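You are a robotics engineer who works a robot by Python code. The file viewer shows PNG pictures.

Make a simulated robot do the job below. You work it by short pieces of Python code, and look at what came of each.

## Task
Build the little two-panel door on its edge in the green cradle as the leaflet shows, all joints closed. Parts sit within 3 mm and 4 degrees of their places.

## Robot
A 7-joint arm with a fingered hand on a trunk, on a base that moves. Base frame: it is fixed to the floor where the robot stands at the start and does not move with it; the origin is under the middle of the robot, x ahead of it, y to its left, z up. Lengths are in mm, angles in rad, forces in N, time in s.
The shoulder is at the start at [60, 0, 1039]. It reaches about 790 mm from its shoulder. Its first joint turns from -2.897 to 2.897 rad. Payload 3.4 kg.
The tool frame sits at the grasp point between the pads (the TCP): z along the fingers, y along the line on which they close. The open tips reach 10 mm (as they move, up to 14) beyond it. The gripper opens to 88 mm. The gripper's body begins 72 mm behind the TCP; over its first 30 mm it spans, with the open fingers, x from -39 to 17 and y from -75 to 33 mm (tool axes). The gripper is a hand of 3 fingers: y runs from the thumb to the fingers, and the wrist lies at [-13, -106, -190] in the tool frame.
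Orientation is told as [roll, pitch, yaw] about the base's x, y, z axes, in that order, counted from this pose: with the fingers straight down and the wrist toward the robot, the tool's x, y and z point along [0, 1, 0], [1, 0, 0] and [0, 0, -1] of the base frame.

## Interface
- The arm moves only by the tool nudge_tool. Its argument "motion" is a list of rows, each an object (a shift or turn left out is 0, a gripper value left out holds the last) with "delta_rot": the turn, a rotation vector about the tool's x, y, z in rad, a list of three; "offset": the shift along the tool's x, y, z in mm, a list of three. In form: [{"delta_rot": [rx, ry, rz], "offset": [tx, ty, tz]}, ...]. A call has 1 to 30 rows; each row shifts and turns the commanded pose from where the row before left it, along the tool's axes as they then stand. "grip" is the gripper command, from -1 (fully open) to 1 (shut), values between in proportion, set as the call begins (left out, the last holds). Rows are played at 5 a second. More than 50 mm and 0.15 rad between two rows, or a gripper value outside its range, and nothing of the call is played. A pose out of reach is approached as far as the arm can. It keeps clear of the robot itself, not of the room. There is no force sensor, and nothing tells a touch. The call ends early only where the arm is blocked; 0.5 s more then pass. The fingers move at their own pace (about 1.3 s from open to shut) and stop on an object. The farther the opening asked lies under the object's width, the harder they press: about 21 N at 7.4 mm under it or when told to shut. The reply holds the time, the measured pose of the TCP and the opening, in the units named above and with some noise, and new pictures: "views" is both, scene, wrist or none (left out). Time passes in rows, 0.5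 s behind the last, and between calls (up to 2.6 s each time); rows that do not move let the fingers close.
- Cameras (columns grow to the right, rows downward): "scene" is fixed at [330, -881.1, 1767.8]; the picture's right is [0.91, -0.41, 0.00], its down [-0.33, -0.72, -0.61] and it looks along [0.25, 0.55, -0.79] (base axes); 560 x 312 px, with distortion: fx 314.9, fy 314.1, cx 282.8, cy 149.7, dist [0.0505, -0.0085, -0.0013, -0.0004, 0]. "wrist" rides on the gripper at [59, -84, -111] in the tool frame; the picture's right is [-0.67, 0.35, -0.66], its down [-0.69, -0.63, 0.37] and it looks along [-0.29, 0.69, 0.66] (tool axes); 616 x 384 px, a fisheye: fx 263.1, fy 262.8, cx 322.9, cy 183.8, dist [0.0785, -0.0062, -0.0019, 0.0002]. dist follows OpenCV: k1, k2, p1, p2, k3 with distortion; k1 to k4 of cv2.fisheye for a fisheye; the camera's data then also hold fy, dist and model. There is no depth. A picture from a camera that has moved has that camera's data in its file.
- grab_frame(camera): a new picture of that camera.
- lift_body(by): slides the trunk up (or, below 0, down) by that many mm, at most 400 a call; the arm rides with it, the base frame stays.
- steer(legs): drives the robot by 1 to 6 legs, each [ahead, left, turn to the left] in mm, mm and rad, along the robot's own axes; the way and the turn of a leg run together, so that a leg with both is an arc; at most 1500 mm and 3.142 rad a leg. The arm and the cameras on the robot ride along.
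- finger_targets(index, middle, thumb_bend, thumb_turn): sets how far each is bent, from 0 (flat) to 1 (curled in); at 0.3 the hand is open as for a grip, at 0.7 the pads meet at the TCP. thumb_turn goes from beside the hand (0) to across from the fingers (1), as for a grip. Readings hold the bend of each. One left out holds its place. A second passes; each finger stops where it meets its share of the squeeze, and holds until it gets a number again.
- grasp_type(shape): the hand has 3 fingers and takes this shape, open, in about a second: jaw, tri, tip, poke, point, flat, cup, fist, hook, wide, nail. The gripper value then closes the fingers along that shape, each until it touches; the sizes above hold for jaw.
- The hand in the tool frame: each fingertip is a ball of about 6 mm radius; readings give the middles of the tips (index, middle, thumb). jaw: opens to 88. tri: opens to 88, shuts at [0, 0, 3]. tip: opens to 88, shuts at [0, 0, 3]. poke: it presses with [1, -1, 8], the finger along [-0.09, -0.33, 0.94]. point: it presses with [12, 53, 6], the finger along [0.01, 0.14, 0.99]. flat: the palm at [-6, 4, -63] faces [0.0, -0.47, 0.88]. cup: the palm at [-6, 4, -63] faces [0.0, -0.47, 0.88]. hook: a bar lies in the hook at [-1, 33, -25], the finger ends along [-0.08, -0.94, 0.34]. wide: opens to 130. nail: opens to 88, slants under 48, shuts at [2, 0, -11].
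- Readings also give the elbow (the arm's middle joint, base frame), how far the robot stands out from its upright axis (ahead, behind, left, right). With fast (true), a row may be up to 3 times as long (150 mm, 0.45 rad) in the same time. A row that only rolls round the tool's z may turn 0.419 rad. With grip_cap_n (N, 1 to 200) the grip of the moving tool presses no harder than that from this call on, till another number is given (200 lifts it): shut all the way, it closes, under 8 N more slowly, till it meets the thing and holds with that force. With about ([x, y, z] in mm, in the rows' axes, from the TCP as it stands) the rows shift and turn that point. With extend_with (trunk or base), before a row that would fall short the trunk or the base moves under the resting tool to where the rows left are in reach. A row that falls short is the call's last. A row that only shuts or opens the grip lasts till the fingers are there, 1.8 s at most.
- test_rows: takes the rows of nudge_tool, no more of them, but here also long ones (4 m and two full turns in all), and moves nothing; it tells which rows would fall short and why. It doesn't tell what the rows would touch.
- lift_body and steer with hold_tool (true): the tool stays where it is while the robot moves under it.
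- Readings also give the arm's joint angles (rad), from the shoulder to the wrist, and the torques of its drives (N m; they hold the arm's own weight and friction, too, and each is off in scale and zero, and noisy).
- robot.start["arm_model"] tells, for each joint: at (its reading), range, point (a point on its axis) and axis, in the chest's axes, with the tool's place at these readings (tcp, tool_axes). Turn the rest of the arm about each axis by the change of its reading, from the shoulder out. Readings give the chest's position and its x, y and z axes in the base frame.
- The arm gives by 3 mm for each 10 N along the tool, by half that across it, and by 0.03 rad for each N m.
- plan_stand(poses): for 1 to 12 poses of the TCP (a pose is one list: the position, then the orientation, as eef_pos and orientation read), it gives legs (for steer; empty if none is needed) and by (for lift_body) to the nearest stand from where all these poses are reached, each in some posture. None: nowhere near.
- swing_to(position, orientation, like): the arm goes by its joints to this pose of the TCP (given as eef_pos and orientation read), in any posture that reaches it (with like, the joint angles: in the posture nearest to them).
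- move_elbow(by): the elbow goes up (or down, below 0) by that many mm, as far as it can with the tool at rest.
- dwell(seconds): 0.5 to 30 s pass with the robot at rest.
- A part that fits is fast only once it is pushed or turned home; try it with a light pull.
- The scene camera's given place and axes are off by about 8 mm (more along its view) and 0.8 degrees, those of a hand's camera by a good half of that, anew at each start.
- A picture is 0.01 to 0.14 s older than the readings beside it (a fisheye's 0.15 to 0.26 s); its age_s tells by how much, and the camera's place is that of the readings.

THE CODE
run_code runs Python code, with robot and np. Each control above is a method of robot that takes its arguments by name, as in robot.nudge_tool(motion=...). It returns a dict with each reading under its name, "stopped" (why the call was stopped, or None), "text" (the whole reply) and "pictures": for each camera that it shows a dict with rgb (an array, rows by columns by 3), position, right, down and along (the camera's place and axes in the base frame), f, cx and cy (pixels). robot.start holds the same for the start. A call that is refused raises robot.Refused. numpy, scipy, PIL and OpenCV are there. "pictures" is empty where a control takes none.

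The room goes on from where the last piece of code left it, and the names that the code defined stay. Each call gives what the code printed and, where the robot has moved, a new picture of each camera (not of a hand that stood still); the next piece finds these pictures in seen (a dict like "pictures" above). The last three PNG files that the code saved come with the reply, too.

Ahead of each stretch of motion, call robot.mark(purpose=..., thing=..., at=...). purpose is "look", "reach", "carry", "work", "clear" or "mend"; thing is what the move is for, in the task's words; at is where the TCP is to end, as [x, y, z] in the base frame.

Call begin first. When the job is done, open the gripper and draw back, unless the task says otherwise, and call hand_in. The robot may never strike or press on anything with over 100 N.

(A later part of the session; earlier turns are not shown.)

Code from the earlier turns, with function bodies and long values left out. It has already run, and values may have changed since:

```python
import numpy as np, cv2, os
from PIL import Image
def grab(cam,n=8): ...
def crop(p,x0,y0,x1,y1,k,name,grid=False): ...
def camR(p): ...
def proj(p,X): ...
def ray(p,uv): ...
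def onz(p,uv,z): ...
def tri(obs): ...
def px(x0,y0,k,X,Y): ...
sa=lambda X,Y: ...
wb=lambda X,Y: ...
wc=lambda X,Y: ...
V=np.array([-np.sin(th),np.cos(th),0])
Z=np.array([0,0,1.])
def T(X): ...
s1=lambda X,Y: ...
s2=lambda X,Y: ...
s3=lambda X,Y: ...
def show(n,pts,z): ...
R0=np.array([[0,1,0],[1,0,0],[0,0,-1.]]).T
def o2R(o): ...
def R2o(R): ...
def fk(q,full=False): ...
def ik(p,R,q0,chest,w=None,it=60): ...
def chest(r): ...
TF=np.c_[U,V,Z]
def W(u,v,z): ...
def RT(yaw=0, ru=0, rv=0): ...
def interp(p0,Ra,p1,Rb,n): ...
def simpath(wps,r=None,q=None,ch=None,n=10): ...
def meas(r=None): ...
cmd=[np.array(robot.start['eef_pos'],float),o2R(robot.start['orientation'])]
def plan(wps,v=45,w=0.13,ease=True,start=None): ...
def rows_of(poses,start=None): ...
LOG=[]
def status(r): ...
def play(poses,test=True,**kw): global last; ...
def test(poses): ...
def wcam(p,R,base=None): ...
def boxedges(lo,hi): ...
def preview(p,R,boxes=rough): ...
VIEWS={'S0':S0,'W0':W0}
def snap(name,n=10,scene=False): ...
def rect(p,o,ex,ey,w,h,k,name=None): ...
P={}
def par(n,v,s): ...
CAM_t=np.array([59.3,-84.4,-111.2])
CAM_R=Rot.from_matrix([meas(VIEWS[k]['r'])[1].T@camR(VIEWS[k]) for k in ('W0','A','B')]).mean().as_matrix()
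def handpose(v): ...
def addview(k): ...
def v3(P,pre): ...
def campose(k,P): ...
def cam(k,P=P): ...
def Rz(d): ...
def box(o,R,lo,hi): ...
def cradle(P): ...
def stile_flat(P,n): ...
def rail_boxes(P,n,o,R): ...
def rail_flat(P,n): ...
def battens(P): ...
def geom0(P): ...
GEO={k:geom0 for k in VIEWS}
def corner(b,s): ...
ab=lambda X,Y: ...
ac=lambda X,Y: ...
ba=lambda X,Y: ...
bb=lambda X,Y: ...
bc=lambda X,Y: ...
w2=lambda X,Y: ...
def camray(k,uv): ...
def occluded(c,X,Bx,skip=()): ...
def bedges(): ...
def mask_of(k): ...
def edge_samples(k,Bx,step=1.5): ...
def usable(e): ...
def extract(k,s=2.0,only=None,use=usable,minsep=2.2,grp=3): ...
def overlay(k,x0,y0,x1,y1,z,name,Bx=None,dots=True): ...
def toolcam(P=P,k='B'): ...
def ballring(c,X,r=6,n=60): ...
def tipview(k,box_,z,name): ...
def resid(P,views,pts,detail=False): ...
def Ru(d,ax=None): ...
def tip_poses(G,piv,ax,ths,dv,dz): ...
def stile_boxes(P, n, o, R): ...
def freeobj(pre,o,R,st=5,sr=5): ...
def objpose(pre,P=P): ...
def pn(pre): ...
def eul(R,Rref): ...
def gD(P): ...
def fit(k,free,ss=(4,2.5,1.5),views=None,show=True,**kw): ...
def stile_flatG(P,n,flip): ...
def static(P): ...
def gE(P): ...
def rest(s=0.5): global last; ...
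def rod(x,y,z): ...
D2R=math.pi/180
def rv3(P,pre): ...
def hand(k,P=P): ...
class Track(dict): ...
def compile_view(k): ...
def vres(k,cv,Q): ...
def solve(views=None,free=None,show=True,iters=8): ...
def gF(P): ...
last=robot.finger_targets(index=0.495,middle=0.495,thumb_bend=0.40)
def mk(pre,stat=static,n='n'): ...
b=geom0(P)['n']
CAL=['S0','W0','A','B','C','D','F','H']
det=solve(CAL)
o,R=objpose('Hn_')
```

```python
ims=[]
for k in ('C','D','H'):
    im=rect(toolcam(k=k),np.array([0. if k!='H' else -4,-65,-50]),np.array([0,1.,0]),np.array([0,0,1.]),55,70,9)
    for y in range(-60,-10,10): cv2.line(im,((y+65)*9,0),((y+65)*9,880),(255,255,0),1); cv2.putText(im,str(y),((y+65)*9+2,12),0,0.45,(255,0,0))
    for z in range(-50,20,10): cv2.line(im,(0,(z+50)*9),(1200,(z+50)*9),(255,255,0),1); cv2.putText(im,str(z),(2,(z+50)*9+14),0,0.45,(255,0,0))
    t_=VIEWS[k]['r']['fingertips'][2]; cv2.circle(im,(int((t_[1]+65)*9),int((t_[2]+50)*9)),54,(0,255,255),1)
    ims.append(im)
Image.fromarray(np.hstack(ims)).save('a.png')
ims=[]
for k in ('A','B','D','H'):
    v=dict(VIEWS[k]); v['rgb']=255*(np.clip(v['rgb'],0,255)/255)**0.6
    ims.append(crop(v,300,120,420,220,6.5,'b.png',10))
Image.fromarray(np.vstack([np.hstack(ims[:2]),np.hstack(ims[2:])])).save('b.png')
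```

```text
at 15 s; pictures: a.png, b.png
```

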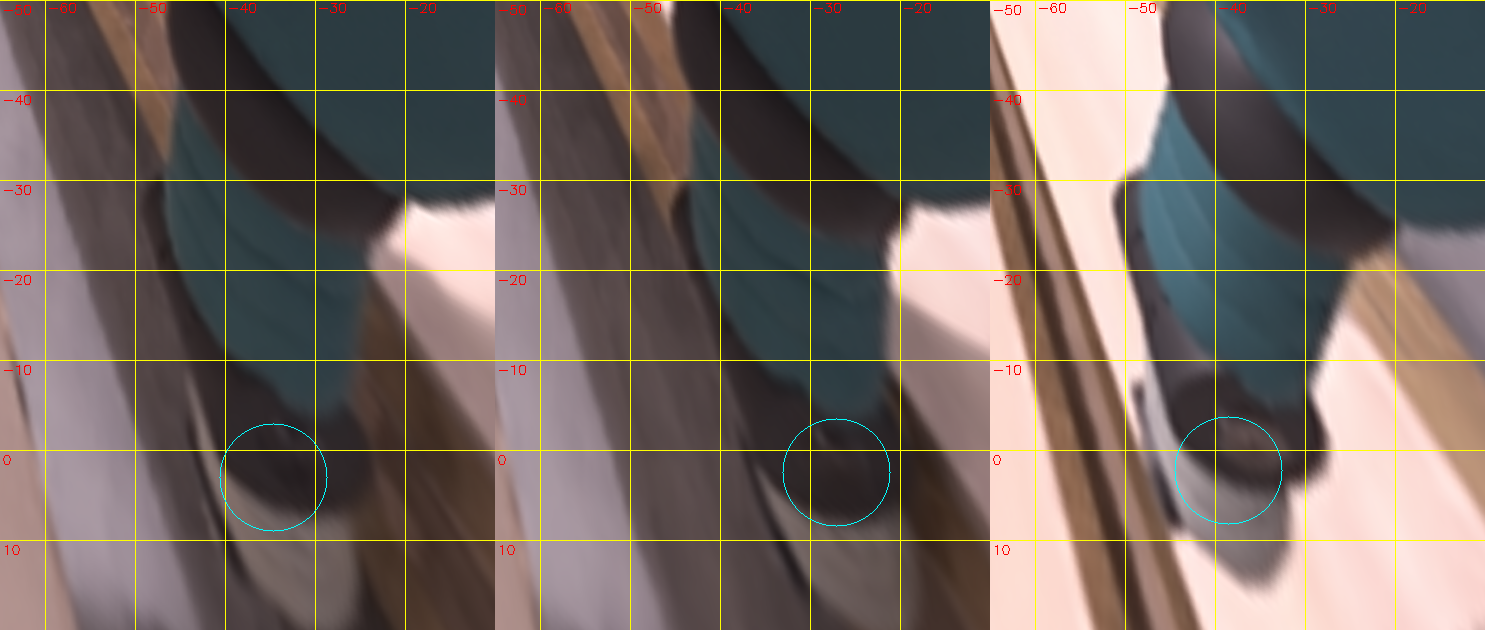

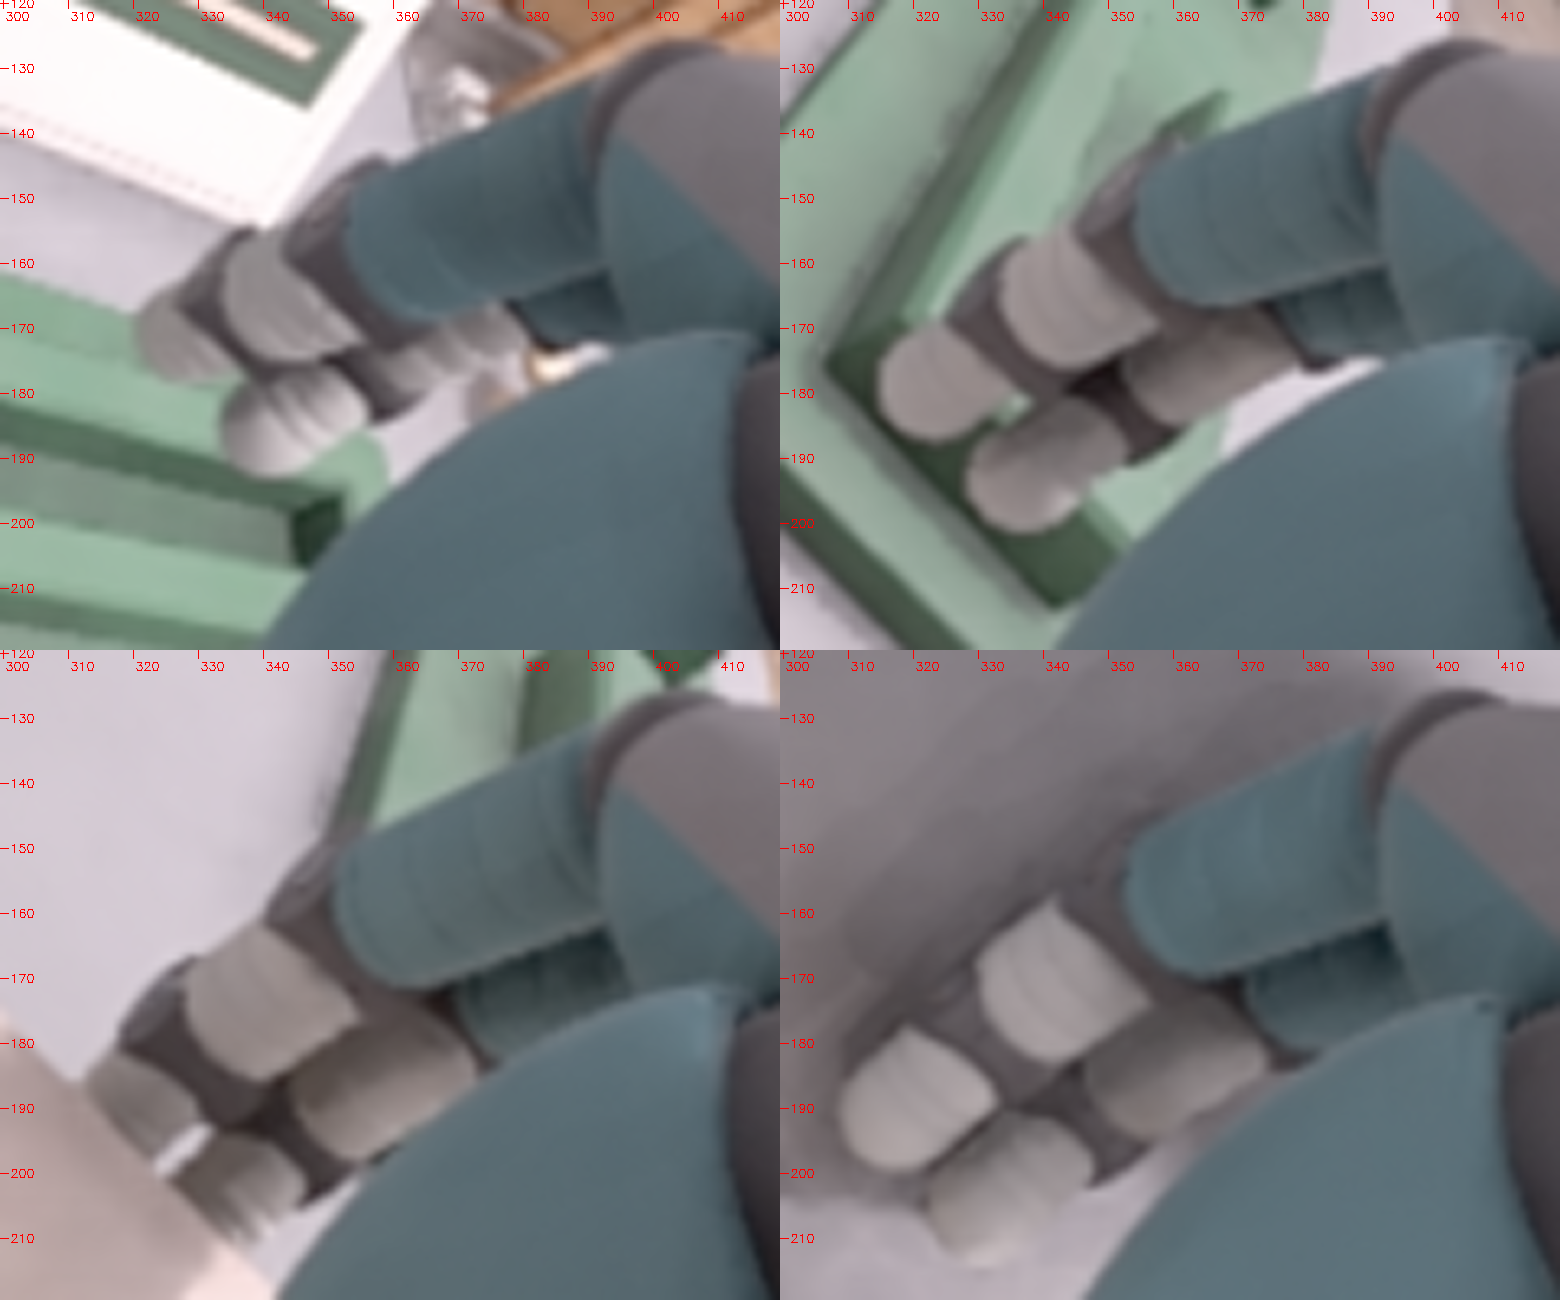

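```python
oN,RN=objpose('Hn_'); axN=RN[:,0]; yN=RN[:,1]; yawN=eul(RN,TF)[2]
def Rst(yaw,tilt): return TF@Rz(yaw)@rod(tilt*D2R,0,0)@Rz(-90)@R0
topz=P['zt']+P['bh']+P['sT']
c0=oN-17*axN; c0[2]=topz-6.0
G2=(c0-0.3*yN,Rst(yawN,-8))
pre=(G2[0]+22*Z+0.5*yN,G2[1])
path=plan([(W(97,368,852),Rst(-1,45)),(W(92,392,862),Rst(yawN,12)),pre],v=30,w=0.13)
test(path+plan([G2],start=pre))
for p,R in path: print(T(p)[0],T(p+R@np.array([0,31,3.]))[0][1:],T(p+R@np.array([0,-31,3.]))[0][1:])
```

```text
13 rows: every row is in reach
fingertips at the last pose, as now bent (base frame): [[505.0, 254.0, 833.0], [492.0, 251.0, 832.0], [480.0, 317.0, 825.0]]
[ 99.16 364.86 841.46] [350.08 814.04] [384.62 865.53]
[ 98.01 366.23 847.83] [348.8  822.02] [388.28 869.83]
[ 96.71 368.67 852.83] [348.18 829.38] [393.27 871.92]
[ 95.53 372.91 856.13] [349.68 835.4 ] [399.69 872.01]
[ 94.43 378.64 858.88] [353.01 841.19] [407.18 871.32]
[ 93.38 384.77 860.87] [357.15 846.5 ] [414.63 869.68]
[ 92.38 390.25 861.9 ] [361.06 851.08] [420.97 866.93]
[ 91.43 394.36 861.53] [364.06 854.42] [425.47 862.71]
[ 90.53 397.9  859.03] [366.95 855.73] [428.91 856.33]
[ 89.85 400.4  855.9 ] [369.27 855.69] [430.98 850.13]
[ 89.52 401.52 854.07] [370.43 855.42] [431.79 846.79]
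at 15 s; pictures: scene, wrist
```

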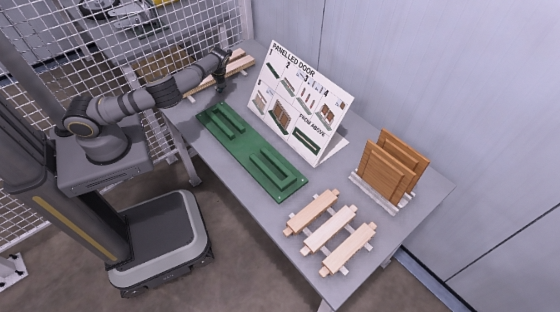

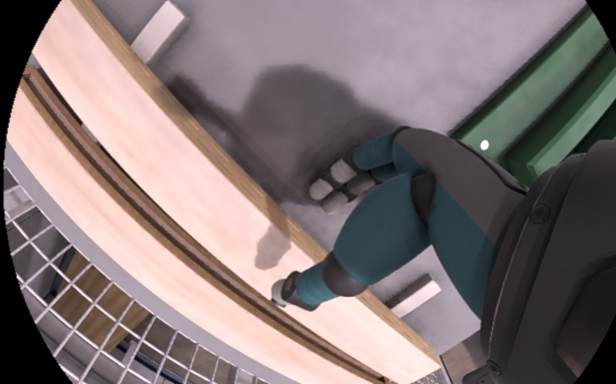

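```python
robot.mark(purpose='mend',thing='bottom stile',at=list(G2[0]))
r=play(path+[path[-1]],grip=-0.17)
I=snap('I'); addview('I'); GEO['I']=GEO['H']
det=fit('I',pn('I_'),ss=(4,2,1.5))
CAL.append('I'); det=solve(CAL)
p,R=hand('I'); tips=p+np.array(last['fingertips'])@R.T; oN,RN=objpose('Hn_'); print(T(p),(tips-oN)@RN, (p-cmd[0])@TF)
```

```text
t 18.0 stopped None tcp(T) [ 90.76 403.03 855.3 ] err(T) [1.25 1.5  1.23] rot err deg [ 0.16  0.34 -0.04] width 51.9 bend [0.46, 0.47, 0.46, 0.99]
  q [-0.59, 1.304, 0.654, 0.651, -1.229, 1.852, 2.293] tq [-0.58, -13.15, 0.95, -4.1, -0.47, 0.42, -0.1] elbow [-162.  351. 1081.] chest [0.6, 2.0, 1039.2] tips [[4.8, 31.9, 3.4], [-8.9, 31.8, 3.0], [0.3, -32.1, 3.4]]
cost 52.3 n 824: I_tx 0.00±0.15; I_ty 0.13±0.06; I_tz 0.03±0.08; I_rx 0.73±0.03; I_ry 0.24±0.04; I_rz -0.08±0.03
cost 315.2 n 6031: zt 800.33±0.23; tu -161.93±0.55; tyaw -0.36±0.07; cu -2.67±0.47; cv -8.07±0.52; cyaw -0.21±0.06; pa 69.50±0.13; pb 269.41±0.36; pt 14.10±0.16; wi 14.90±0.12; li 220.53±0.34; wt 20.82±0.17; wte 23.37±0.32; g 60.14±0.19; wh 23.44±0.13; sa 54.01±0.26; sb 254.72±0.40; sh 0.16±0.34; sL 441.94±1.51; sW 45.13±0.11; sT 26.78±0.11; bh 10.76±0.11; nu 106.96±0.83; nv 375.99±0.39; nyaw -0.28±0.07; fu 107.83±0.93; fv 466.89±0.46; fyaw -0.28±0.06; rL 188.77±0.74; rW 44.21±0.50; tl 24.00±5.00; tw 22.00±5.00; tt 8.00±2.00; r1u -13.64±0.85; r1v -377.35±1.06; r1yaw 0.08±0.34; r2u -14.07±1.02; r2v -457.39±1.25; r2yaw -0.28±0.40; r3u -14.65±1.07; r3v -537.53±1.41; r3yaw -0.07±0.37; b1u -31.53±0.46; b2u 248.45±0.52; bw 17.59±0.08; bv0 337.07±0.42; bv1 515.00±10.00; wtx -3.09±0.39; wrx -0.25±0.08; stx -0.17±3.53; srx -0.14±0.14; wty -1.06±0.43; wry 0.61±0.08; sty -1.24±1.93; sry 0.13±0.16; wtz -1.42±0.41; wrz -0.40±0.08; stz 3.10±3.80; srz -0.08±0.10; gw 10.06±0.12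; ge 10.97±0.55
[[ 89.91 402.37 854.67]] [[-12.82 -30.67  30.88]
 [-26.52 -30.5   31.32]
 [-17.27  32.81  22.74]] [0.39 0.84 0.6 ]
at 18 s; pictures: scene, wrist
```

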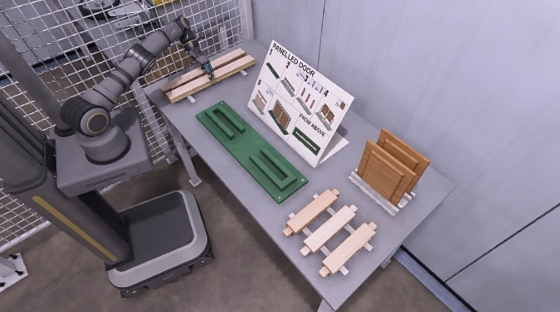

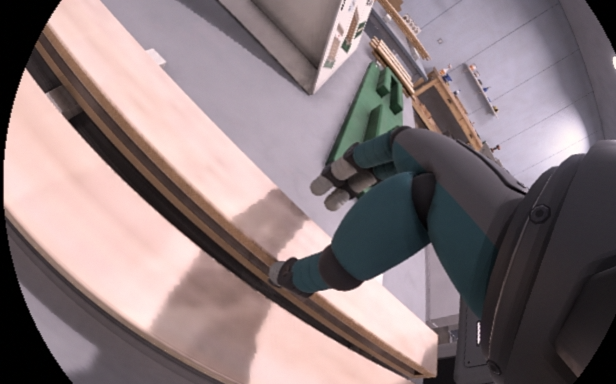

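```python
rest()
J=snap('J'); addview('J'); GEO['J']=GEO['H']
print(np.abs(J['rgb']-I['rgb']).mean(), I['age_s'],J['age_s'])
det=fit('J',pn('J_'),ss=(4,2,1.5))
for k in 'IJ':
    p1,R1=meas(VIEWS[k]['r']); R2=camR(VIEWS[k])@CAM_R.T; p2=VIEWS[k]['position']-R2@CAM_t
    print(k,(p1-cmd[0])@TF,eul(R1,cmd[1]),(p2-cmd[0])@TF,eul(R2,cmd[1]),(hand(k)[0]-cmd[0])@TF,eul(hand(k)[1],cmd[1]))
```

```text
t 18.5 stopped None tcp(T) [ 90.7  403.15 855.  ] err(T) [1.18 1.62 0.93] rot err deg [ 0.16  0.34 -0.04] width 51.9 bend [0.46, 0.47, 0.46, 0.99]
  q [-0.59, 1.304, 0.654, 0.653, -1.229, 1.852, 2.293] tq [-0.03, -13.61, 1.18, -3.71, -0.38, 0.31, -0.06] elbow [-162.  351. 1081.] chest [0.6, 1.9, 1039.2] tips [[4.8, 31.9, 3.4], [-8.9, 31.8, 3.0], [0.3, -32.1, 3.4]]
6.5952396 0.219 0.229
cost 31.6 n 832: J_tx -0.43±0.15; J_ty 1.03±0.06; J_tz -0.30±0.08; J_rx -0.22±0.03; J_ry -0.04±0.04; J_rz 0.01±0.03
I [1.25 1.5  1.23] [ 0.16  0.34 -0.04] [-0.03  0.02 -0.18] [0.03 0.19 0.04] [0.39 0.84 0.6 ] [ 0.76  0.22 -0.01]
J [1.18 1.62 0.93] [ 0.16  0.34 -0.04] [-0.02  0.11 -0.39] [0.02 0.18 0.08] [ 0.46  1.97 -0.03] [-0.14  0.28  0.02]
at 18 s; pictures: scene, wrist
```

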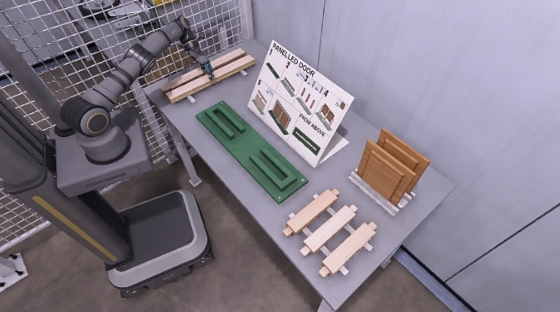

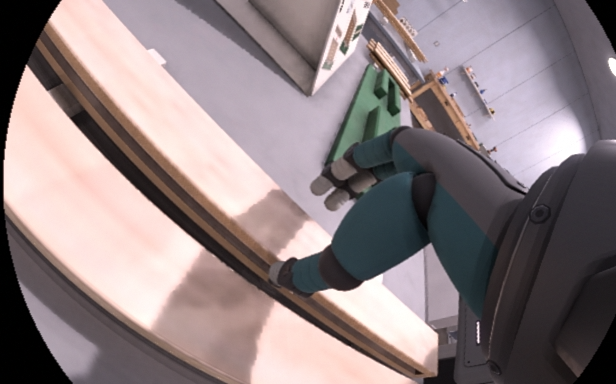

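```python
CAL.remove('I'); CAL.append('J'); det=solve(CAL,show=False)
p,R=hand('J'); oN,RN=objpose('Hn_'); tips=(p+np.array(last['fingertips'])@R.T-oN)@RN; print(tips)
dy=31.3-tips[2,1]; dz=(P['sT']/2-4.3)-tips[:2,2].mean(); print(dy,dz)
G2=(cmd[0]+dy*RN[:,1]+dz*Z,cmd[1].copy())
r=play(plan([(cmd[0]+dy*RN[:,1]-6*Z,cmd[1]),G2],v=10))
r=play([G2]*3,grip=1)
rest()
K=snap('K'); addview('K'); freeobj('Kn_',oN,RN,3,2); GEO['K']=mk('Kn_')
det=fit('K',pn('K_')+pn('Kn_'))
o,R=objpose('Kn_'); print(T(o),eul(R,TF))
p,R_=hand('K'); print((p+np.array(last['fingertips'])@R_.T-o)@R,(p-cmd[0])@TF)
overlay('K',0,0,480,384,3,'a.png',dots=False)
```

```text
[[-12.6  -29.61  30.72]
 [-26.3  -29.45  31.16]
 [-17.1   33.75  21.73]]
-2.4513865086435693 -21.853648049765173
t 19.6 stopped None tcp(T) [ 90.07 398.85 832.1 ] err(T) [ 0.63 -0.22 -0.12] rot err deg [ 0.05  0.34 -0.04] width 51.9 bend [0.46, 0.47, 0.46, 0.99]
  q [-0.578, 1.328, 0.642, 0.686, -1.222, 1.81, 2.328] tq [0.15, -13.48, 1.29, -3.46, -0.26, 0.2, -0.03] elbow [-165.  350. 1075.] chest [0.7, 1.9, 1039.2] tips [[4.8, 31.9, 3.4], [-8.9, 31.8, 3.0], [0.3, -32.1, 3.4]]
t 21.1 stopped None tcp(T) [ 89.85 398.81 831.8 ] err(T) [ 0.41 -0.26 -0.42] rot err deg [ 0.05  0.34 -0.04] width 34.8 bend [0.54, 0.54, 0.55, 1.0]
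  q [-0.578, 1.328, 0.642, 0.688, -1.223, 1.808, 2.328] tq [-0.16, -13.69, 1.18, -3.96, -0.48, 0.26, -0.05] elbow [-165.  350. 1075.] chest [0.6, 1.9, 1039.2] tips [[5.6, 22.7, 2.5], [-9.6, 24.0, 2.9], [-0.2, -25.5, 2.1]]
t 21.6 stopped None tcp(T) [ 89.85 398.81 831.8 ] err(T) [ 0.41 -0.26 -0.42] rot err deg [ 0.05  0.34 -0.04] width 34.7 bend [0.54, 0.54, 0.55, 1.0]
  q [-0.578, 1.33, 0.642, 0.688, -1.223, 1.808, 2.328] tq [-0.23, -13.53, 1.28, -4.14, -0.43, 0.24, -0.03] elbow [-165.  350. 1075.] chest [0.6, 1.9, 1039.2] tips [[5.6, 22.7, 2.5], [-9.6, 24.0, 2.9], [-0.2, -25.5, 2.1]]
cost 37.5 n 802: K_tx -0.48±0.15; K_ty 0.44±0.07; K_tz -0.55±0.10; K_rx 0.03±0.03; K_ry 0.13±0.05; K_rz 0.03±0.03; Kn_tx 1.68±1.92; Kn_ty -0.35±0.29; Kn_tz 0.61±0.31; Kn_rx 0.33±0.21; Kn_ry 0.26±0.16; Kn_rz -0.28±0.14
[[108.91 399.93 825.1 ]] [ 0.41  0.28 -2.1 ]
[[-14.28 -24.38   6.61]
 [-29.48 -25.79   6.43]
 [-20.28  23.33  -0.04]] [-0.52 -0.04 -1.25]
at 22 s; pictures: scene, wrist, a.png
```

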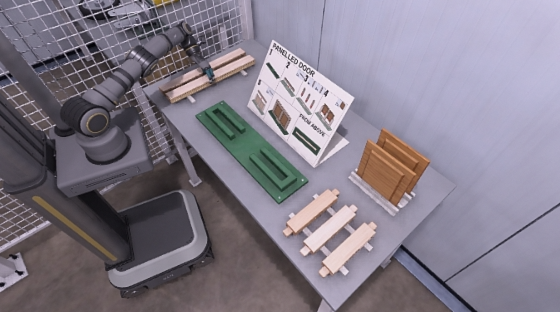

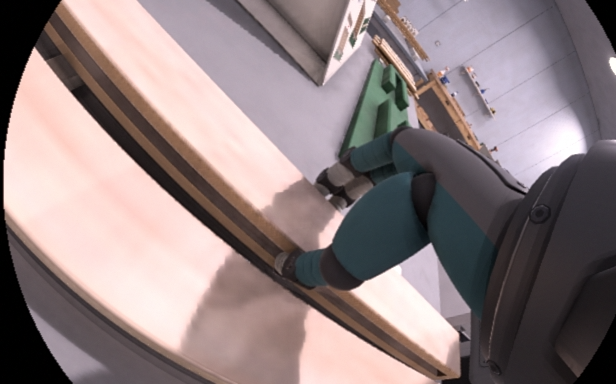

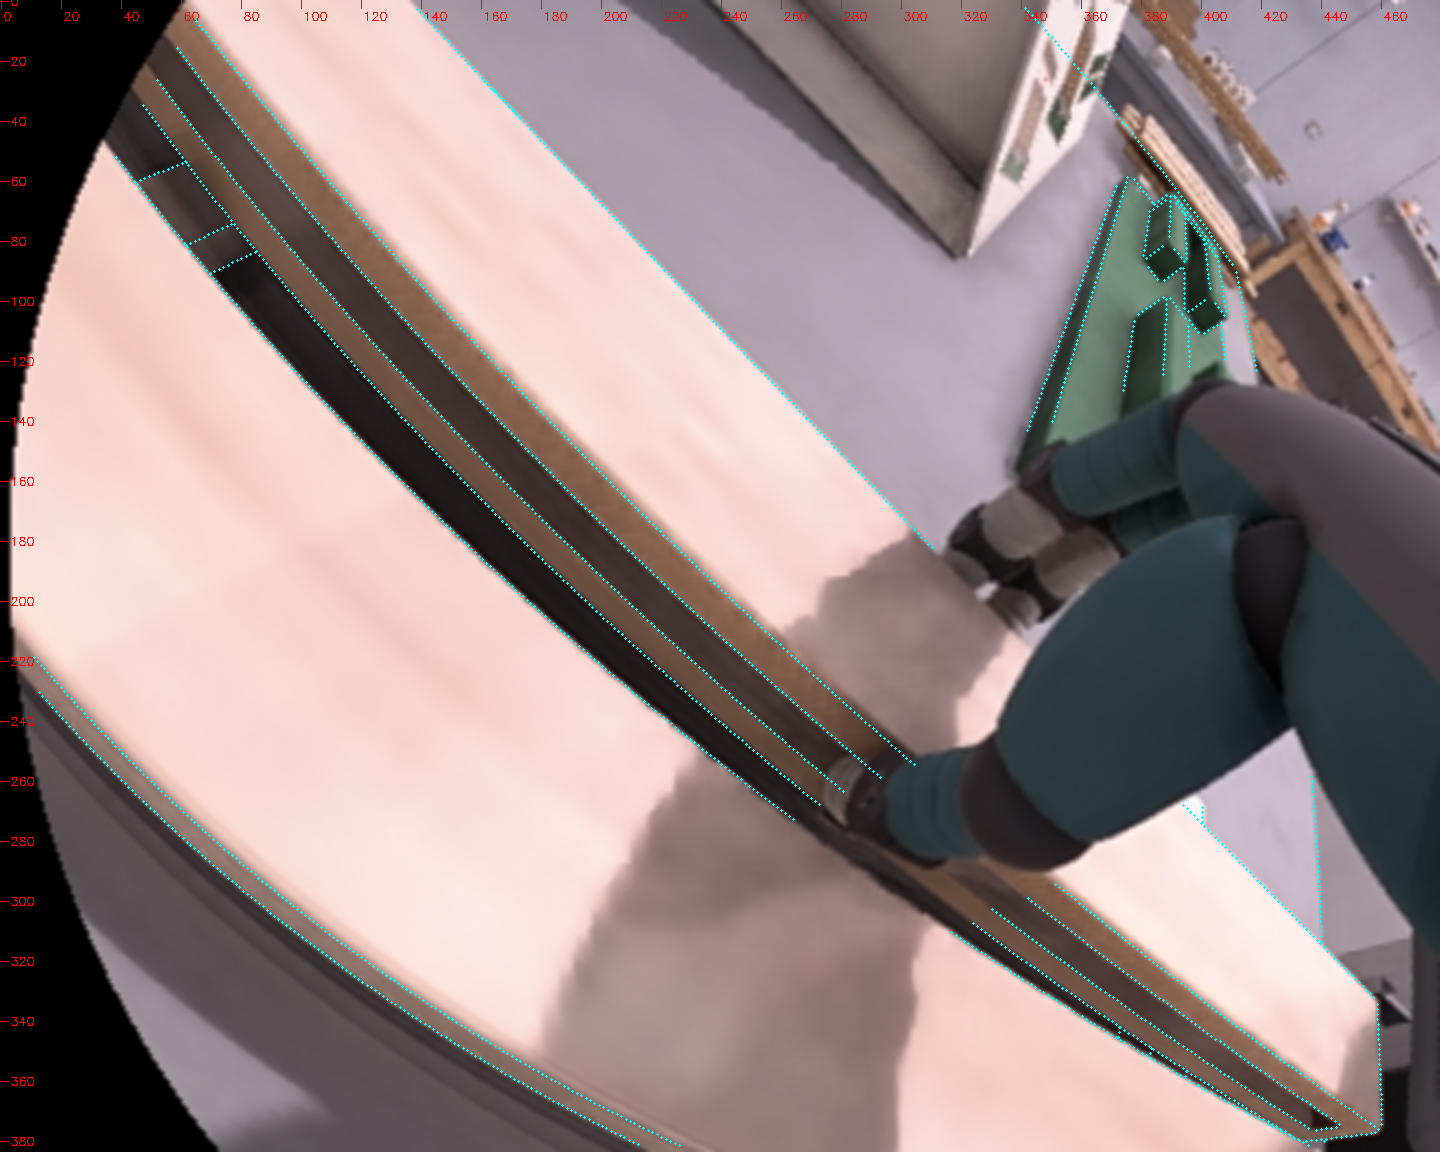

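```python
piv=oN-RN[:,1]*(P['sW']/2+0.6)-Z*P['sT']/2; ax=RN[:,0]
G=(cmd[0].copy(),cmd[1].copy())
wp=tip_poses(G,piv,ax,[15,35,55,71],[0,0,0,0],[1,1.5,1,-0.3])
path=plan(wp,v=20,w=0.11); test(path)
robot.mark(purpose='work',thing='bottom stile',at=list(wp[-1][0]))
p0,R0_=hand('K'); o,R=objpose('Kn_'); INH=(R0_.T@(o-p0),R0_.T@R)
r=play(path); rest()
L=snap('L'); addview('L')
p,R=hand('L'); freeobj('Ln_',p+R@INH[0],R@INH[1],3,4); GEO['L']=mk('Ln_')
det=fit('L',pn('L_')+pn('Ln_'))
o,R=objpose('Ln_'); print(T(o),eul(R,TF)); bx=GEO['L'](P)['n']; print('pivot ends',T(corner(bx,(-0.63,-1,-1))),T(corner(bx,(0.63,-1,-1))),'batten top',P['zt']+P['bh'])
p,R_=hand('L'); tips=p+np.array(last['fingertips'])@R_.T; print(T(tips),(tips-o)@R,(p-cmd[0])@TF)
```

```text
13 rows: every row is in reach
fingertips at the last pose, as now bent (base frame): [[511.0, 240.0, 816.0], [496.0, 235.0, 815.0], [500.0, 259.0, 860.0]]
t 24.7 stopped None tcp(T) [ 88.47 365.98 837.9 ] err(T) [0.13 1.25 0.06] rot err deg [0.09 0.29 0.02] width 34.1 bend [0.54, 0.54, 0.55, 1.0]
  q [0.449, 1.285, 1.201, 1.417, -0.782, 1.042, 2.0] tq [0.28, -10.81, 5.64, -1.93, 0.52, -0.34, -0.15] elbow [-199.  107. 1102.] chest [0.8, -0.7, 1039.4] tips [[5.6, 22.7, 2.5], [-9.0, 23.8, 4.4], [-0.2, -25.5, 2.1]]
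t 25.2 stopped None tcp(T) [ 88.23 365.84 838.4 ] err(T) [-0.12  1.11  0.56] rot err deg [-0.08  0.32  0.08] width 34.1 bend [0.54, 0.54, 0.55, 1.0]
  q [0.449, 1.283, 1.201, 1.417, -0.78, 1.044, 2.002] tq [-0.21, -11.26, 5.58, -2.33, 0.44, -0.27, -0.13] elbow [-199.  107. 1102.] chest [0.9, -0.7, 1039.4] tips [[5.6, 22.7, 2.5], [-9.0, 23.8, 4.4], [-0.2, -25.5, 2.1]]
cost 51.5 n 1203: L_tx 0.14±0.09; L_ty -0.86±0.13; L_tz -0.46±0.07; L_rx -0.13±0.06; L_ry -0.02±0.03; L_rz -0.01±0.03; Ln_tx -2.19±1.90; Ln_ty -2.07±0.31; Ln_tz -0.96±0.33; Ln_rx -0.80±0.23; Ln_ry 0.52±0.15; Ln_rz 0.10±0.13
[[106.1  371.32 835.49]] [70.53 -0.37 -1.65]
pivot ends [[-33.14 379.98 811.24]] [[245.06 372.87 808.29]] batten top 811.1184013593436
[[ 93.23 356.52 816.45]
 [ 78.66 358.17 814.7 ]
 [ 88.4  378.37 859.54]] [[-12.29 -23.12   7.87]
 [-26.87 -24.49   6.03]
 [-18.13  24.69   1.73]] [-0.32  0.12 -0.02]
at 25 s; pictures: scene, wrist
```

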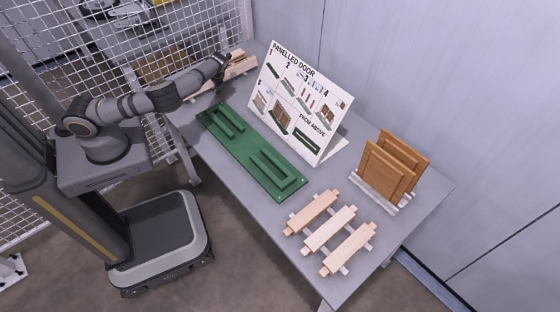

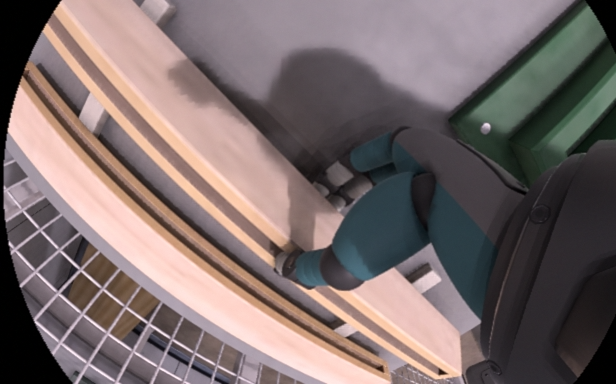

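```python
r=play([(cmd[0]-2.2*Z,cmd[1].copy())])
yv=RN[:,1]
robot.mark(purpose='clear',thing='bottom stile',at=list(cmd[0]-19*yv+3*Z))
c0,Rc=cmd[0].copy(),cmd[1].copy()
r=play([(c0,Rc),(c0-9*yv+1.5*Z,Rc),(c0-19*yv+3.5*Z,Rc)],grip=-0.11)
rest()
M_=snap('M',scene=True); addview('M')
Rup=RN@rod(np.pi/2,0,0); freeobj('Mn_',piv-yv*P['sT']/2+Z*P['sW']/2,Rup,(5,0.3,8),(0.2,3,0.1)); GEO['M']=mk('Mn_')
overlay('M',0,0,616,384,2.5,'a.png')
```

```text
t 25.6 stopped None tcp(T) [ 88.1  365.77 837.4 ] err(T) [-0.25  1.05  1.76] rot err deg [-0.08  0.27  0.03] width 34.1 bend [0.54, 0.54, 0.55, 1.0]
  q [0.449, 1.285, 1.199, 1.419, -0.782, 1.04, 2.0] tq [0.25, -10.0, 4.46, -1.63, 0.27, -0.2, -0.15] elbow [-199.  107. 1102.] chest [0.7, -0.8, 1039.5] tips [[5.6, 22.7, 2.5], [-9.0, 23.8, 4.4], [-0.2, -25.5, 2.1]]
t 27.6 stopped None tcp(T) [ 86.96 345.48 839.  ] err(T) [-0.78 -0.26 -0.11] rot err deg [-0.08  0.32 -0.04] width 48.9 bend [0.48, 0.48, 0.48, 1.0]
  q [0.489, 1.278, 1.197, 1.419, -0.766, 1.058, 1.96] tq [0.18, -9.73, 3.24, -2.33, -0.26, 0.09, -0.11] elbow [-204.   96. 1103.] chest [0.3, -0.8, 1039.4] tips [[4.8, 30.3, 3.9], [-8.6, 30.9, 3.2], [0.3, -32.3, 1.9]]
t 28.1 stopped None tcp(T) [ 87.06 345.45 839.2 ] err(T) [-0.69 -0.29  0.09] rot err deg [-0.08  0.32 -0.04] width 49.2 bend [0.48, 0.48, 0.48, 1.0]
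  q [0.489, 1.278, 1.197, 1.417, -0.766, 1.059, 1.96] tq [0.51, -9.62, 3.03, -2.05, -0.34, 0.06, -0.1] elbow [-204.  101. 1102.] chest [0.3, -0.8, 1039.5] tips [[4.8, 30.3, 3.9], [-8.6, 30.9, 3.2], [0.3, -32.3, 1.9]]
at 28 s; pictures: scene, wrist, a.png
```

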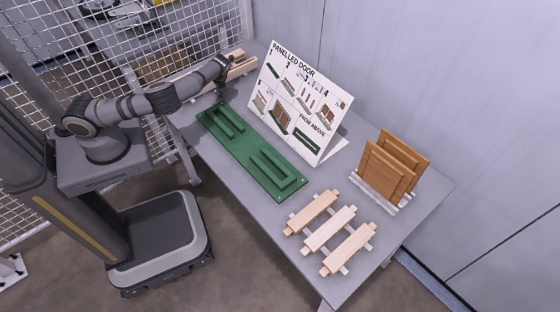

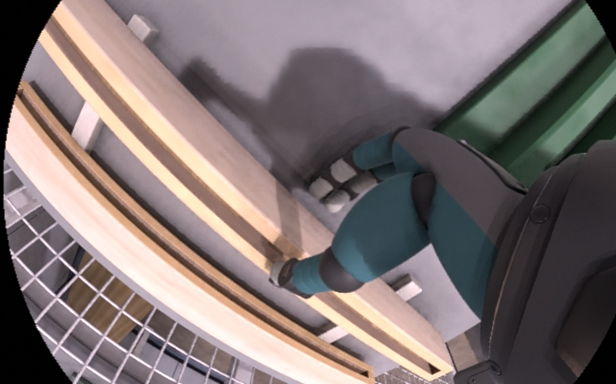

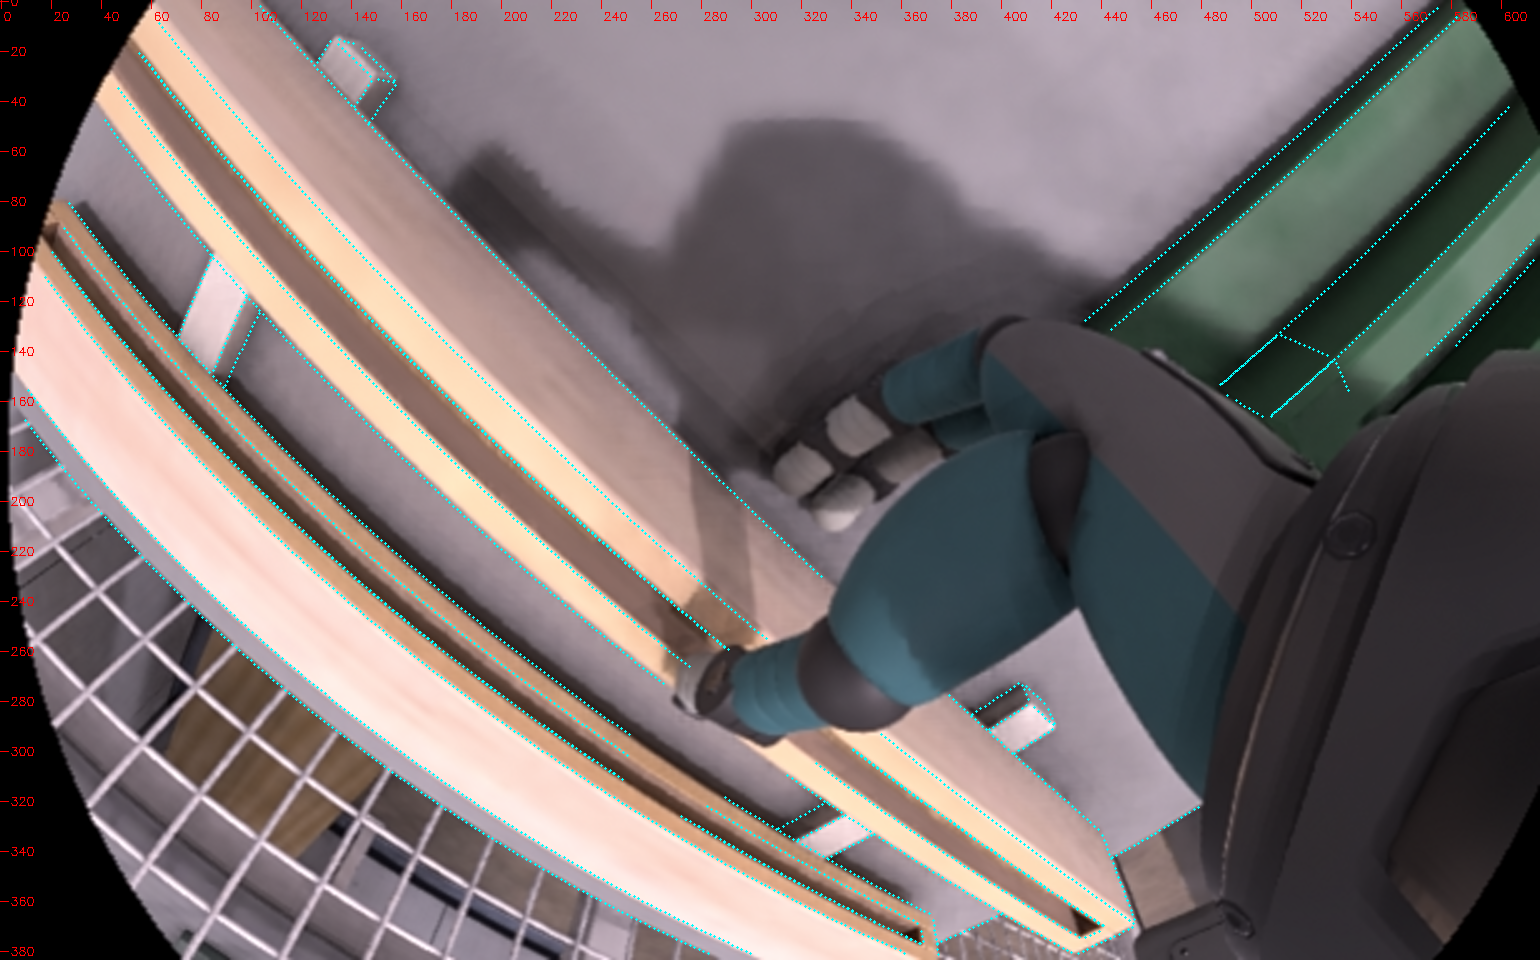

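```python
det=fit('M',pn('M_')+pn('Mn_'),ss=(4,2.5,1.5))
CAL+=['L','K','M']; det=solve(CAL)
oN,RN=objpose('Mn_'); print(T(oN),eul(RN,TF@rod(np.pi/2,0,0)))
print({n:round(float(P[n]),2) for n in P if '_t' in n and 'n_' not in n})
print([d for d in det if d[0] in('S0','B','W0') and d[1][0] in 'nf'])
overlay('S0',150,40,270,115,12,'a.png')
```

```text
cost 88.1 n 1208: M_tx 0.10±0.10; M_ty -0.66±0.14; M_tz 0.25±0.08; M_rx -0.06±0.06; M_ry -0.06±0.03; M_rz 0.05±0.03; Mn_tx 1.79±1.06; Mn_ty 0.13±0.25; Mn_tz 1.24±0.20; Mn_rx -0.01±0.14; Mn_ry 0.07±0.07; Mn_rz -0.06±0.09
cost 469.7 n 9198: zt 800.42±0.21; tu -161.87±0.50; tyaw -0.44±0.06; cu -2.76±0.40; cv -7.96±0.49; cyaw -0.24±0.05; pa 69.49±0.13; pb 269.44±0.34; pt 14.25±0.13; wi 14.93±0.11; li 220.54±0.33; wt 20.79±0.16; wte 23.38±0.32; g 60.15±0.19; wh 23.40±0.10; sa 54.02±0.26; sb 254.73±0.39; sh 0.09±0.34; sL 442.07±1.45; sW 45.18±0.11; sT 26.77±0.09; bh 10.72±0.09; nu 107.26±0.78; nv 375.98±0.32; nyaw -0.35±0.05; fu 108.03±0.80; fv 466.98±0.38; fyaw -0.35±0.04; rL 188.87±0.74; rW 44.20±0.50; tl 24.00±5.00; tw 22.00±5.00; tt 8.00±2.00; r1u -13.99±0.71; r1v -377.33±1.04; r1yaw 0.01±0.33; r2u -14.41±0.87; r2v -457.37±1.23; r2yaw -0.35±0.39; r3u -15.05±0.90; r3v -537.58±1.39; r3yaw -0.11±0.37; b1u -31.26±0.41; b2u 248.84±0.47; bw 17.64±0.07; bv0 336.55±0.31; bv1 515.00±10.00; wtx -3.00±0.35; wrx -0.16±0.07; stx -0.74±3.48; srx -0.17±0.14; wty -1.55±0.37; wry 0.69±0.07; sty -0.81±1.91; sry 0.16±0.16; wtz -1.39±0.36; wrz -0.31±0.06; stz 4.08±3.77; srz -0.04±0.09; gw 9.79±0.08; ge 11.43±0.32
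[[108.22 362.66 833.8 ]] [ 0.14  0.08 -1.83]
{'W0_tx': 0.38, 'W0_ty': 0.34, 'W0_tz': 0.3, 'A_tx': 0.22, 'A_ty': -0.01, 'A_tz': 0.25, 'B_tx': -0.39, 'B_ty': 0.19, 'B_tz': 0.3, 'C_tx': 0.45, 'C_ty': 0.13, 'C_tz': -0.25, 'D_tx': -0.12, 'D_ty': -0.09, 'D_tz': -0.17, 'E_tx': -0.61, 'E_ty': -0.44, 'E_tz': -0.12, 'F_tx': -0.13, 'F_ty': -0.57, 'F_tz': -0.6, 'G_tx': 0.0, 'G_ty': 0.0, 'G_tz': 0.0, 'H_tx': 0.22, 'H_ty': -0.21, 'H_tz': -0.06, 'I_tx': -0.23, 'I_ty': 0.02, 'I_tz': 0.08, 'J_tx': -0.44, 'J_ty': 0.9, 'J_tz': -0.19, 'K_tx': -0.51, 'K_ty': 0.5, 'K_tz': -0.57, 'L_tx': 0.2, 'L_ty': -0.66, 'L_tz': -0.58, 'M_tx': 0.13, 'M_ty': -0.34, 'M_tz': 0.1}
[('S0', 'n', (-1, -1, -1), (1, -1, -1), 20, -0.56, 0.35), ('S0', 'n', (-1, -1, 1), (1, -1, 1), 20, -0.04, 0.08), ('S0', 'n', (-1, 1, 1), (1, 1, 1), 12, -0.28, 0.05), ('S0', 'n', (-1, -1, -1), (-1, 1, -1), 1, 1.75, 0.0), ('S0', 'n', (-1, -1, 1), (-1, 1, 1), 1, 0.67, 0.0), ('S0', 'n', (1, -1, 1), (1, 1, 1), 1, -0.0, 0.0), ('S0', 'f', (-1, -1, 1), (1, -1, 1), 20, 0.6, 0.26), ('S0', 'f', (-1, 1, 1), (1, 1, 1), 20, -0.01, 0.07), ('S0', 'f', (-1, -1, -1), (-1, 1, -1), 1, 1.57, 0.0), ('S0', 'f', (-1, -1, 1), (-1, 1, 1), 1, 0.59, 0.0), ('S0', 'f', (1, -1, 1), (1, 1, 1), 1, -0.13, 0.0), ('W0', 'n', (-1, -1, -1), (1, -1, -1), 14, -0.36, 0.24), ('W0', 'n', (-1, -1, 1), (1, -1, 1), 8, 0.03, 0.03), ('W0', 'n', (-1, -1, -1), (-1, 1, -1), 1, 1.76, 0.0), ('W0', 'n', (-1, -1, -1), (-1, -1, 1), 1, 1.12, 0.0), ('B', 'n', (-1, -1, 1), (1, -1, 1), 83, -0.22, 0.15), ('B', 'n', (-1, 1, -1), (1, 1, -1), 82, -0.12, 0.11), ('B', 'n', (-1, 1, 1), (1, 1, 1), 86, 0.1, 0.29), ('B', 'n', (-1, -1, 1), (-1, 1, 1), 8, 0.46, 0.42), ('B', 'n', (-1, 1, -1), (-1, 1, 1), 3, 0.32, 0.18), ('B', 'f', (-1, -1, 1), (1, -1, 1), 84, 0.14, 0.16), ('B', 'f', (-1, 1, 1), (1, 1, 1),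 45, 0.09, 0.06)]
at 28 s; pictures: a.png
```

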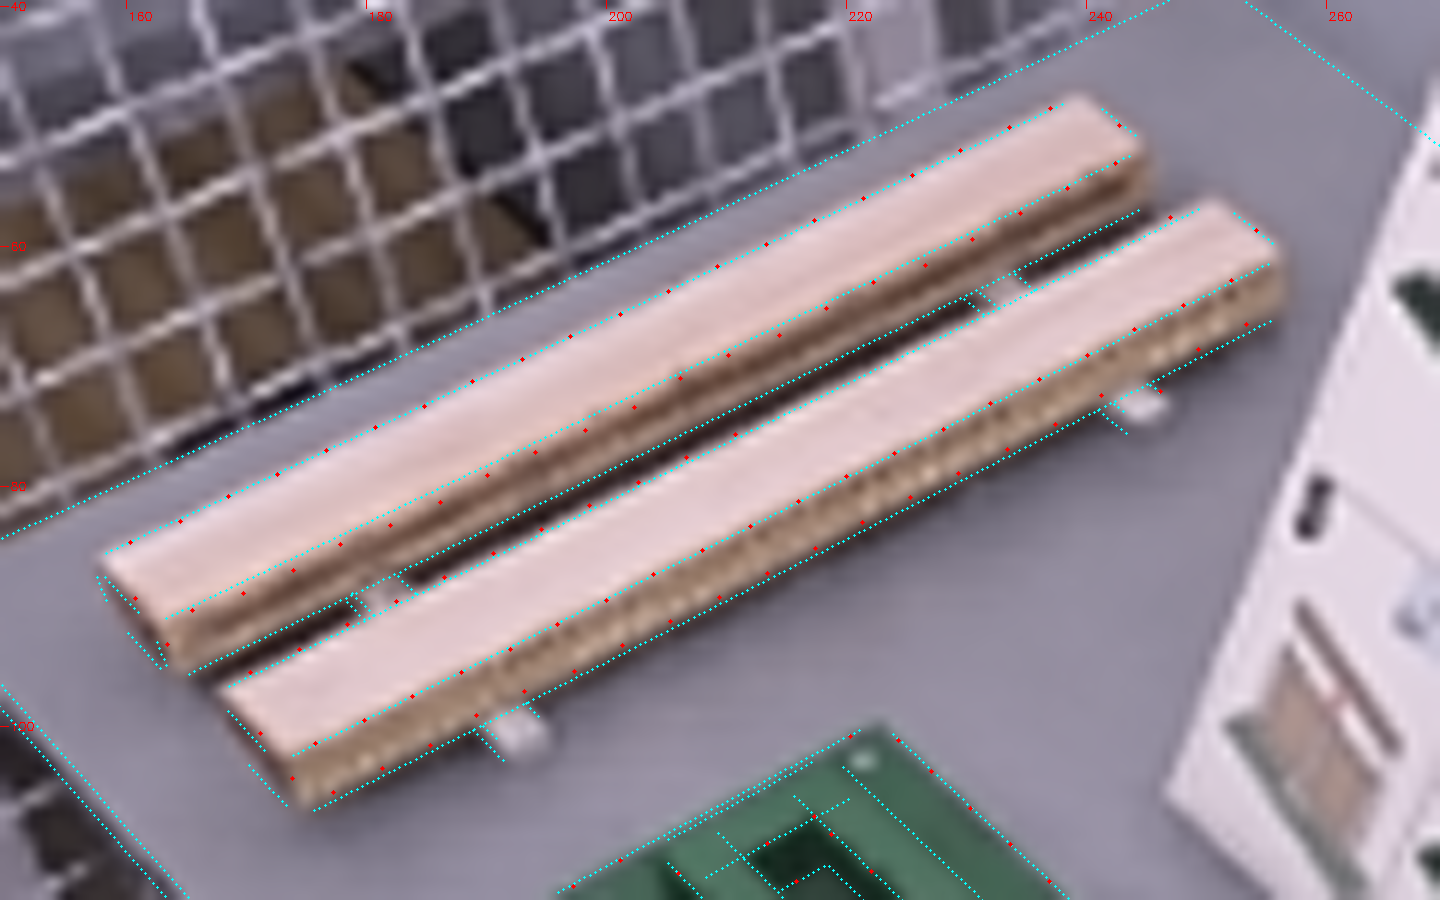

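```python
par('sL',439,0.8)
yawN=-1.83; yv=-RN[:,2]
def upgrasp_path(oN,yv,yaw,ax,ustart):
    c=oN.copy(); top=c[2]+P['sW']/2
    def pt(du,dv,dz,t):
        q=c+du*ax+dv*yv; q[2]=top+dz; return (q,Rst(yaw,t))
    return [pt(ustart*0.6,-8.7,-5,45),pt(ustart*0.25,-2.6,0.5,24),pt(0.5,0,-10,0)]
wp=upgrasp_path(oN,yv,yawN,RN[:,0],-21)
path=plan(wp,v=25,w=0.13); test(path)
for p,R in path: print(T(p)[0],T(p+R@np.array([0,30.6,3.]))[0][1:],T(p+R@np.array([0,-32,3.]))[0][1:])
```

```text
11 rows: every row is in reach
fingertips at the last pose, as now bent (base frame): [[535.0, 221.0, 842.0], [522.0, 218.0, 843.0], [515.0, 280.0, 844.0]]
[ 88.94 347.25 841.42] [334.71 813.35] [365.69 867.74]
[ 91.28 350.07 845.67] [334.96 818.9 ] [370.89 870.15]
[ 94.06 353.12 849.92] [335.   825.09] [376.66 871.8 ]
[ 96.69 355.58 852.71] [334.68 830.17] [381.5  871.69]
[ 99.24 357.74 855.04] [334.35 835.09] [385.7  870.87]
[101.6  359.47 856.58] [333.92 839.5 ] [389.08 869.04]
[103.62 360.61 856.76] [333.24 842.78] [391.48 865.67]
[105.44 361.54 855.19] [332.73 844.5 ] [393.24 860.43]
[107.07 362.26 852.02] [332.4  844.77] [394.35 853.53]
[108.21 362.59 848.47] [332.18 844.04] [394.68 846.97]
[108.72 362.65 846.39] [332.06 843.39] [394.63 843.39]
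at 28 s; pictures: scene, wrist
```

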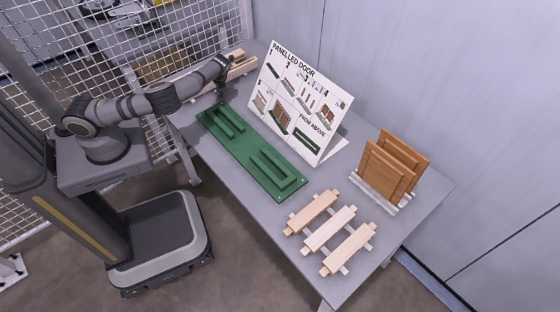

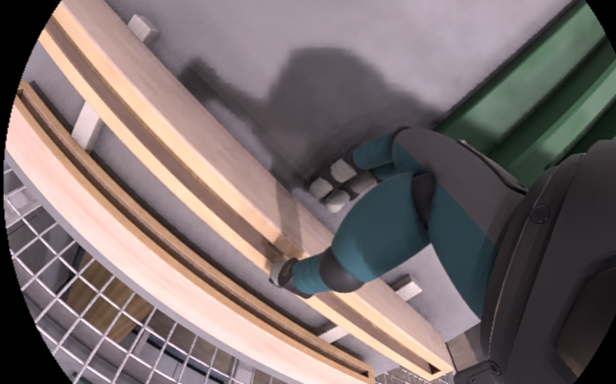

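```python
robot.mark(purpose='reach',thing='bottom stile',at=list(wp[-1][0]))
r=play(path)
r=play([path[-1]],grip=1)
rest()
N=snap('N'); addview('N'); freeobj('Nn_',oN,RN,3,2); GEO['N']=mk('Nn_')
det=fit('N',pn('N_')+pn('Nn_'))
o,R=objpose('Nn_'); print(T(o),eul(R,TF@rod(np.pi/2,0,0)))
p,R_=hand('N'); print((p+np.array(last['fingertips'])@R_.T-o)@R,(p-cmd[0])@TF)
overlay('N',0,0,480,384,3,'a.png',dots=False)
```

```text
t 30.9 stopped None tcp(T) [108.46 363.05 847.  ] err(T) [-0.26  0.41  0.61] rot err deg [-0.05  0.29 -0.1 ] width 49.3 bend [0.48, 0.48, 0.48, 1.0]
  q [-0.384, 1.215, 0.73, 0.852, -1.199, 1.702, 2.295] tq [-0.16, -12.42, 1.65, -3.97, -0.37, 0.19, -0.11] elbow [-158.  303. 1104.] chest [-0.1, 0.3, 1037.1] tips [[4.8, 30.3, 3.9], [-8.6, 30.9, 3.2], [0.3, -32.3, 1.9]]
t 32.8 stopped None tcp(T) [108.19 362.5  847.  ] err(T) [-0.53 -0.14  0.61] rot err deg [-0.05  0.29 -0.1 ] width 20.4 bend [0.62, 0.61, 0.58, 1.0]
  q [-0.382, 1.216, 0.73, 0.85, -1.199, 1.7, 2.295] tq [0.19, -13.44, 1.63, -3.88, -0.48, 0.31, -0.03] elbow [-158.  303. 1104.] chest [-0.1, 0.3, 1037.1] tips [[4.5, 15.2, 2.8], [-9.3, 16.0, 2.8], [0.7, -18.8, 2.2]]
t 33.3 stopped None tcp(T) [108.29 362.48 847.1 ] err(T) [-0.43 -0.17  0.71] rot err deg [-0.05  0.29 -0.1 ] width 20.4 bend [0.62, 0.61, 0.58, 1.0]
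  q [-0.382, 1.216, 0.728, 0.85, -1.199, 1.7, 2.295] tq [0.15, -13.14, 1.66, -4.0, -0.49, 0.3, -0.05] elbow [-158.  303. 1104.] chest [-0.1, 0.3, 1037.1] tips [[4.5, 15.2, 2.8], [-9.3, 16.0, 2.8], [0.7, -18.8, 2.2]]
cost 41.0 n 731: N_tx -1.06±0.16; N_ty -0.27±0.11; N_tz -0.32±0.11; N_rx 0.03±0.02; N_ry 0.12±0.07; N_rz 0.02±0.03; Nn_tx 1.22±2.13; Nn_ty 0.80±0.41; Nn_tz -2.45±0.31; Nn_rx -0.55±0.25; Nn_ry -0.22±0.14; Nn_rz -0.18±0.19
[[109.52 365.07 834.6 ]] [-0.41  0.27 -2.05]
[[  2.45   8.45  17.59]
 [-11.35   8.47  18.43]
 [ -1.45   9.3  -16.4 ]] [-1.32  0.16 -0.39]
at 33 s; pictures: scene, wrist, a.png
```

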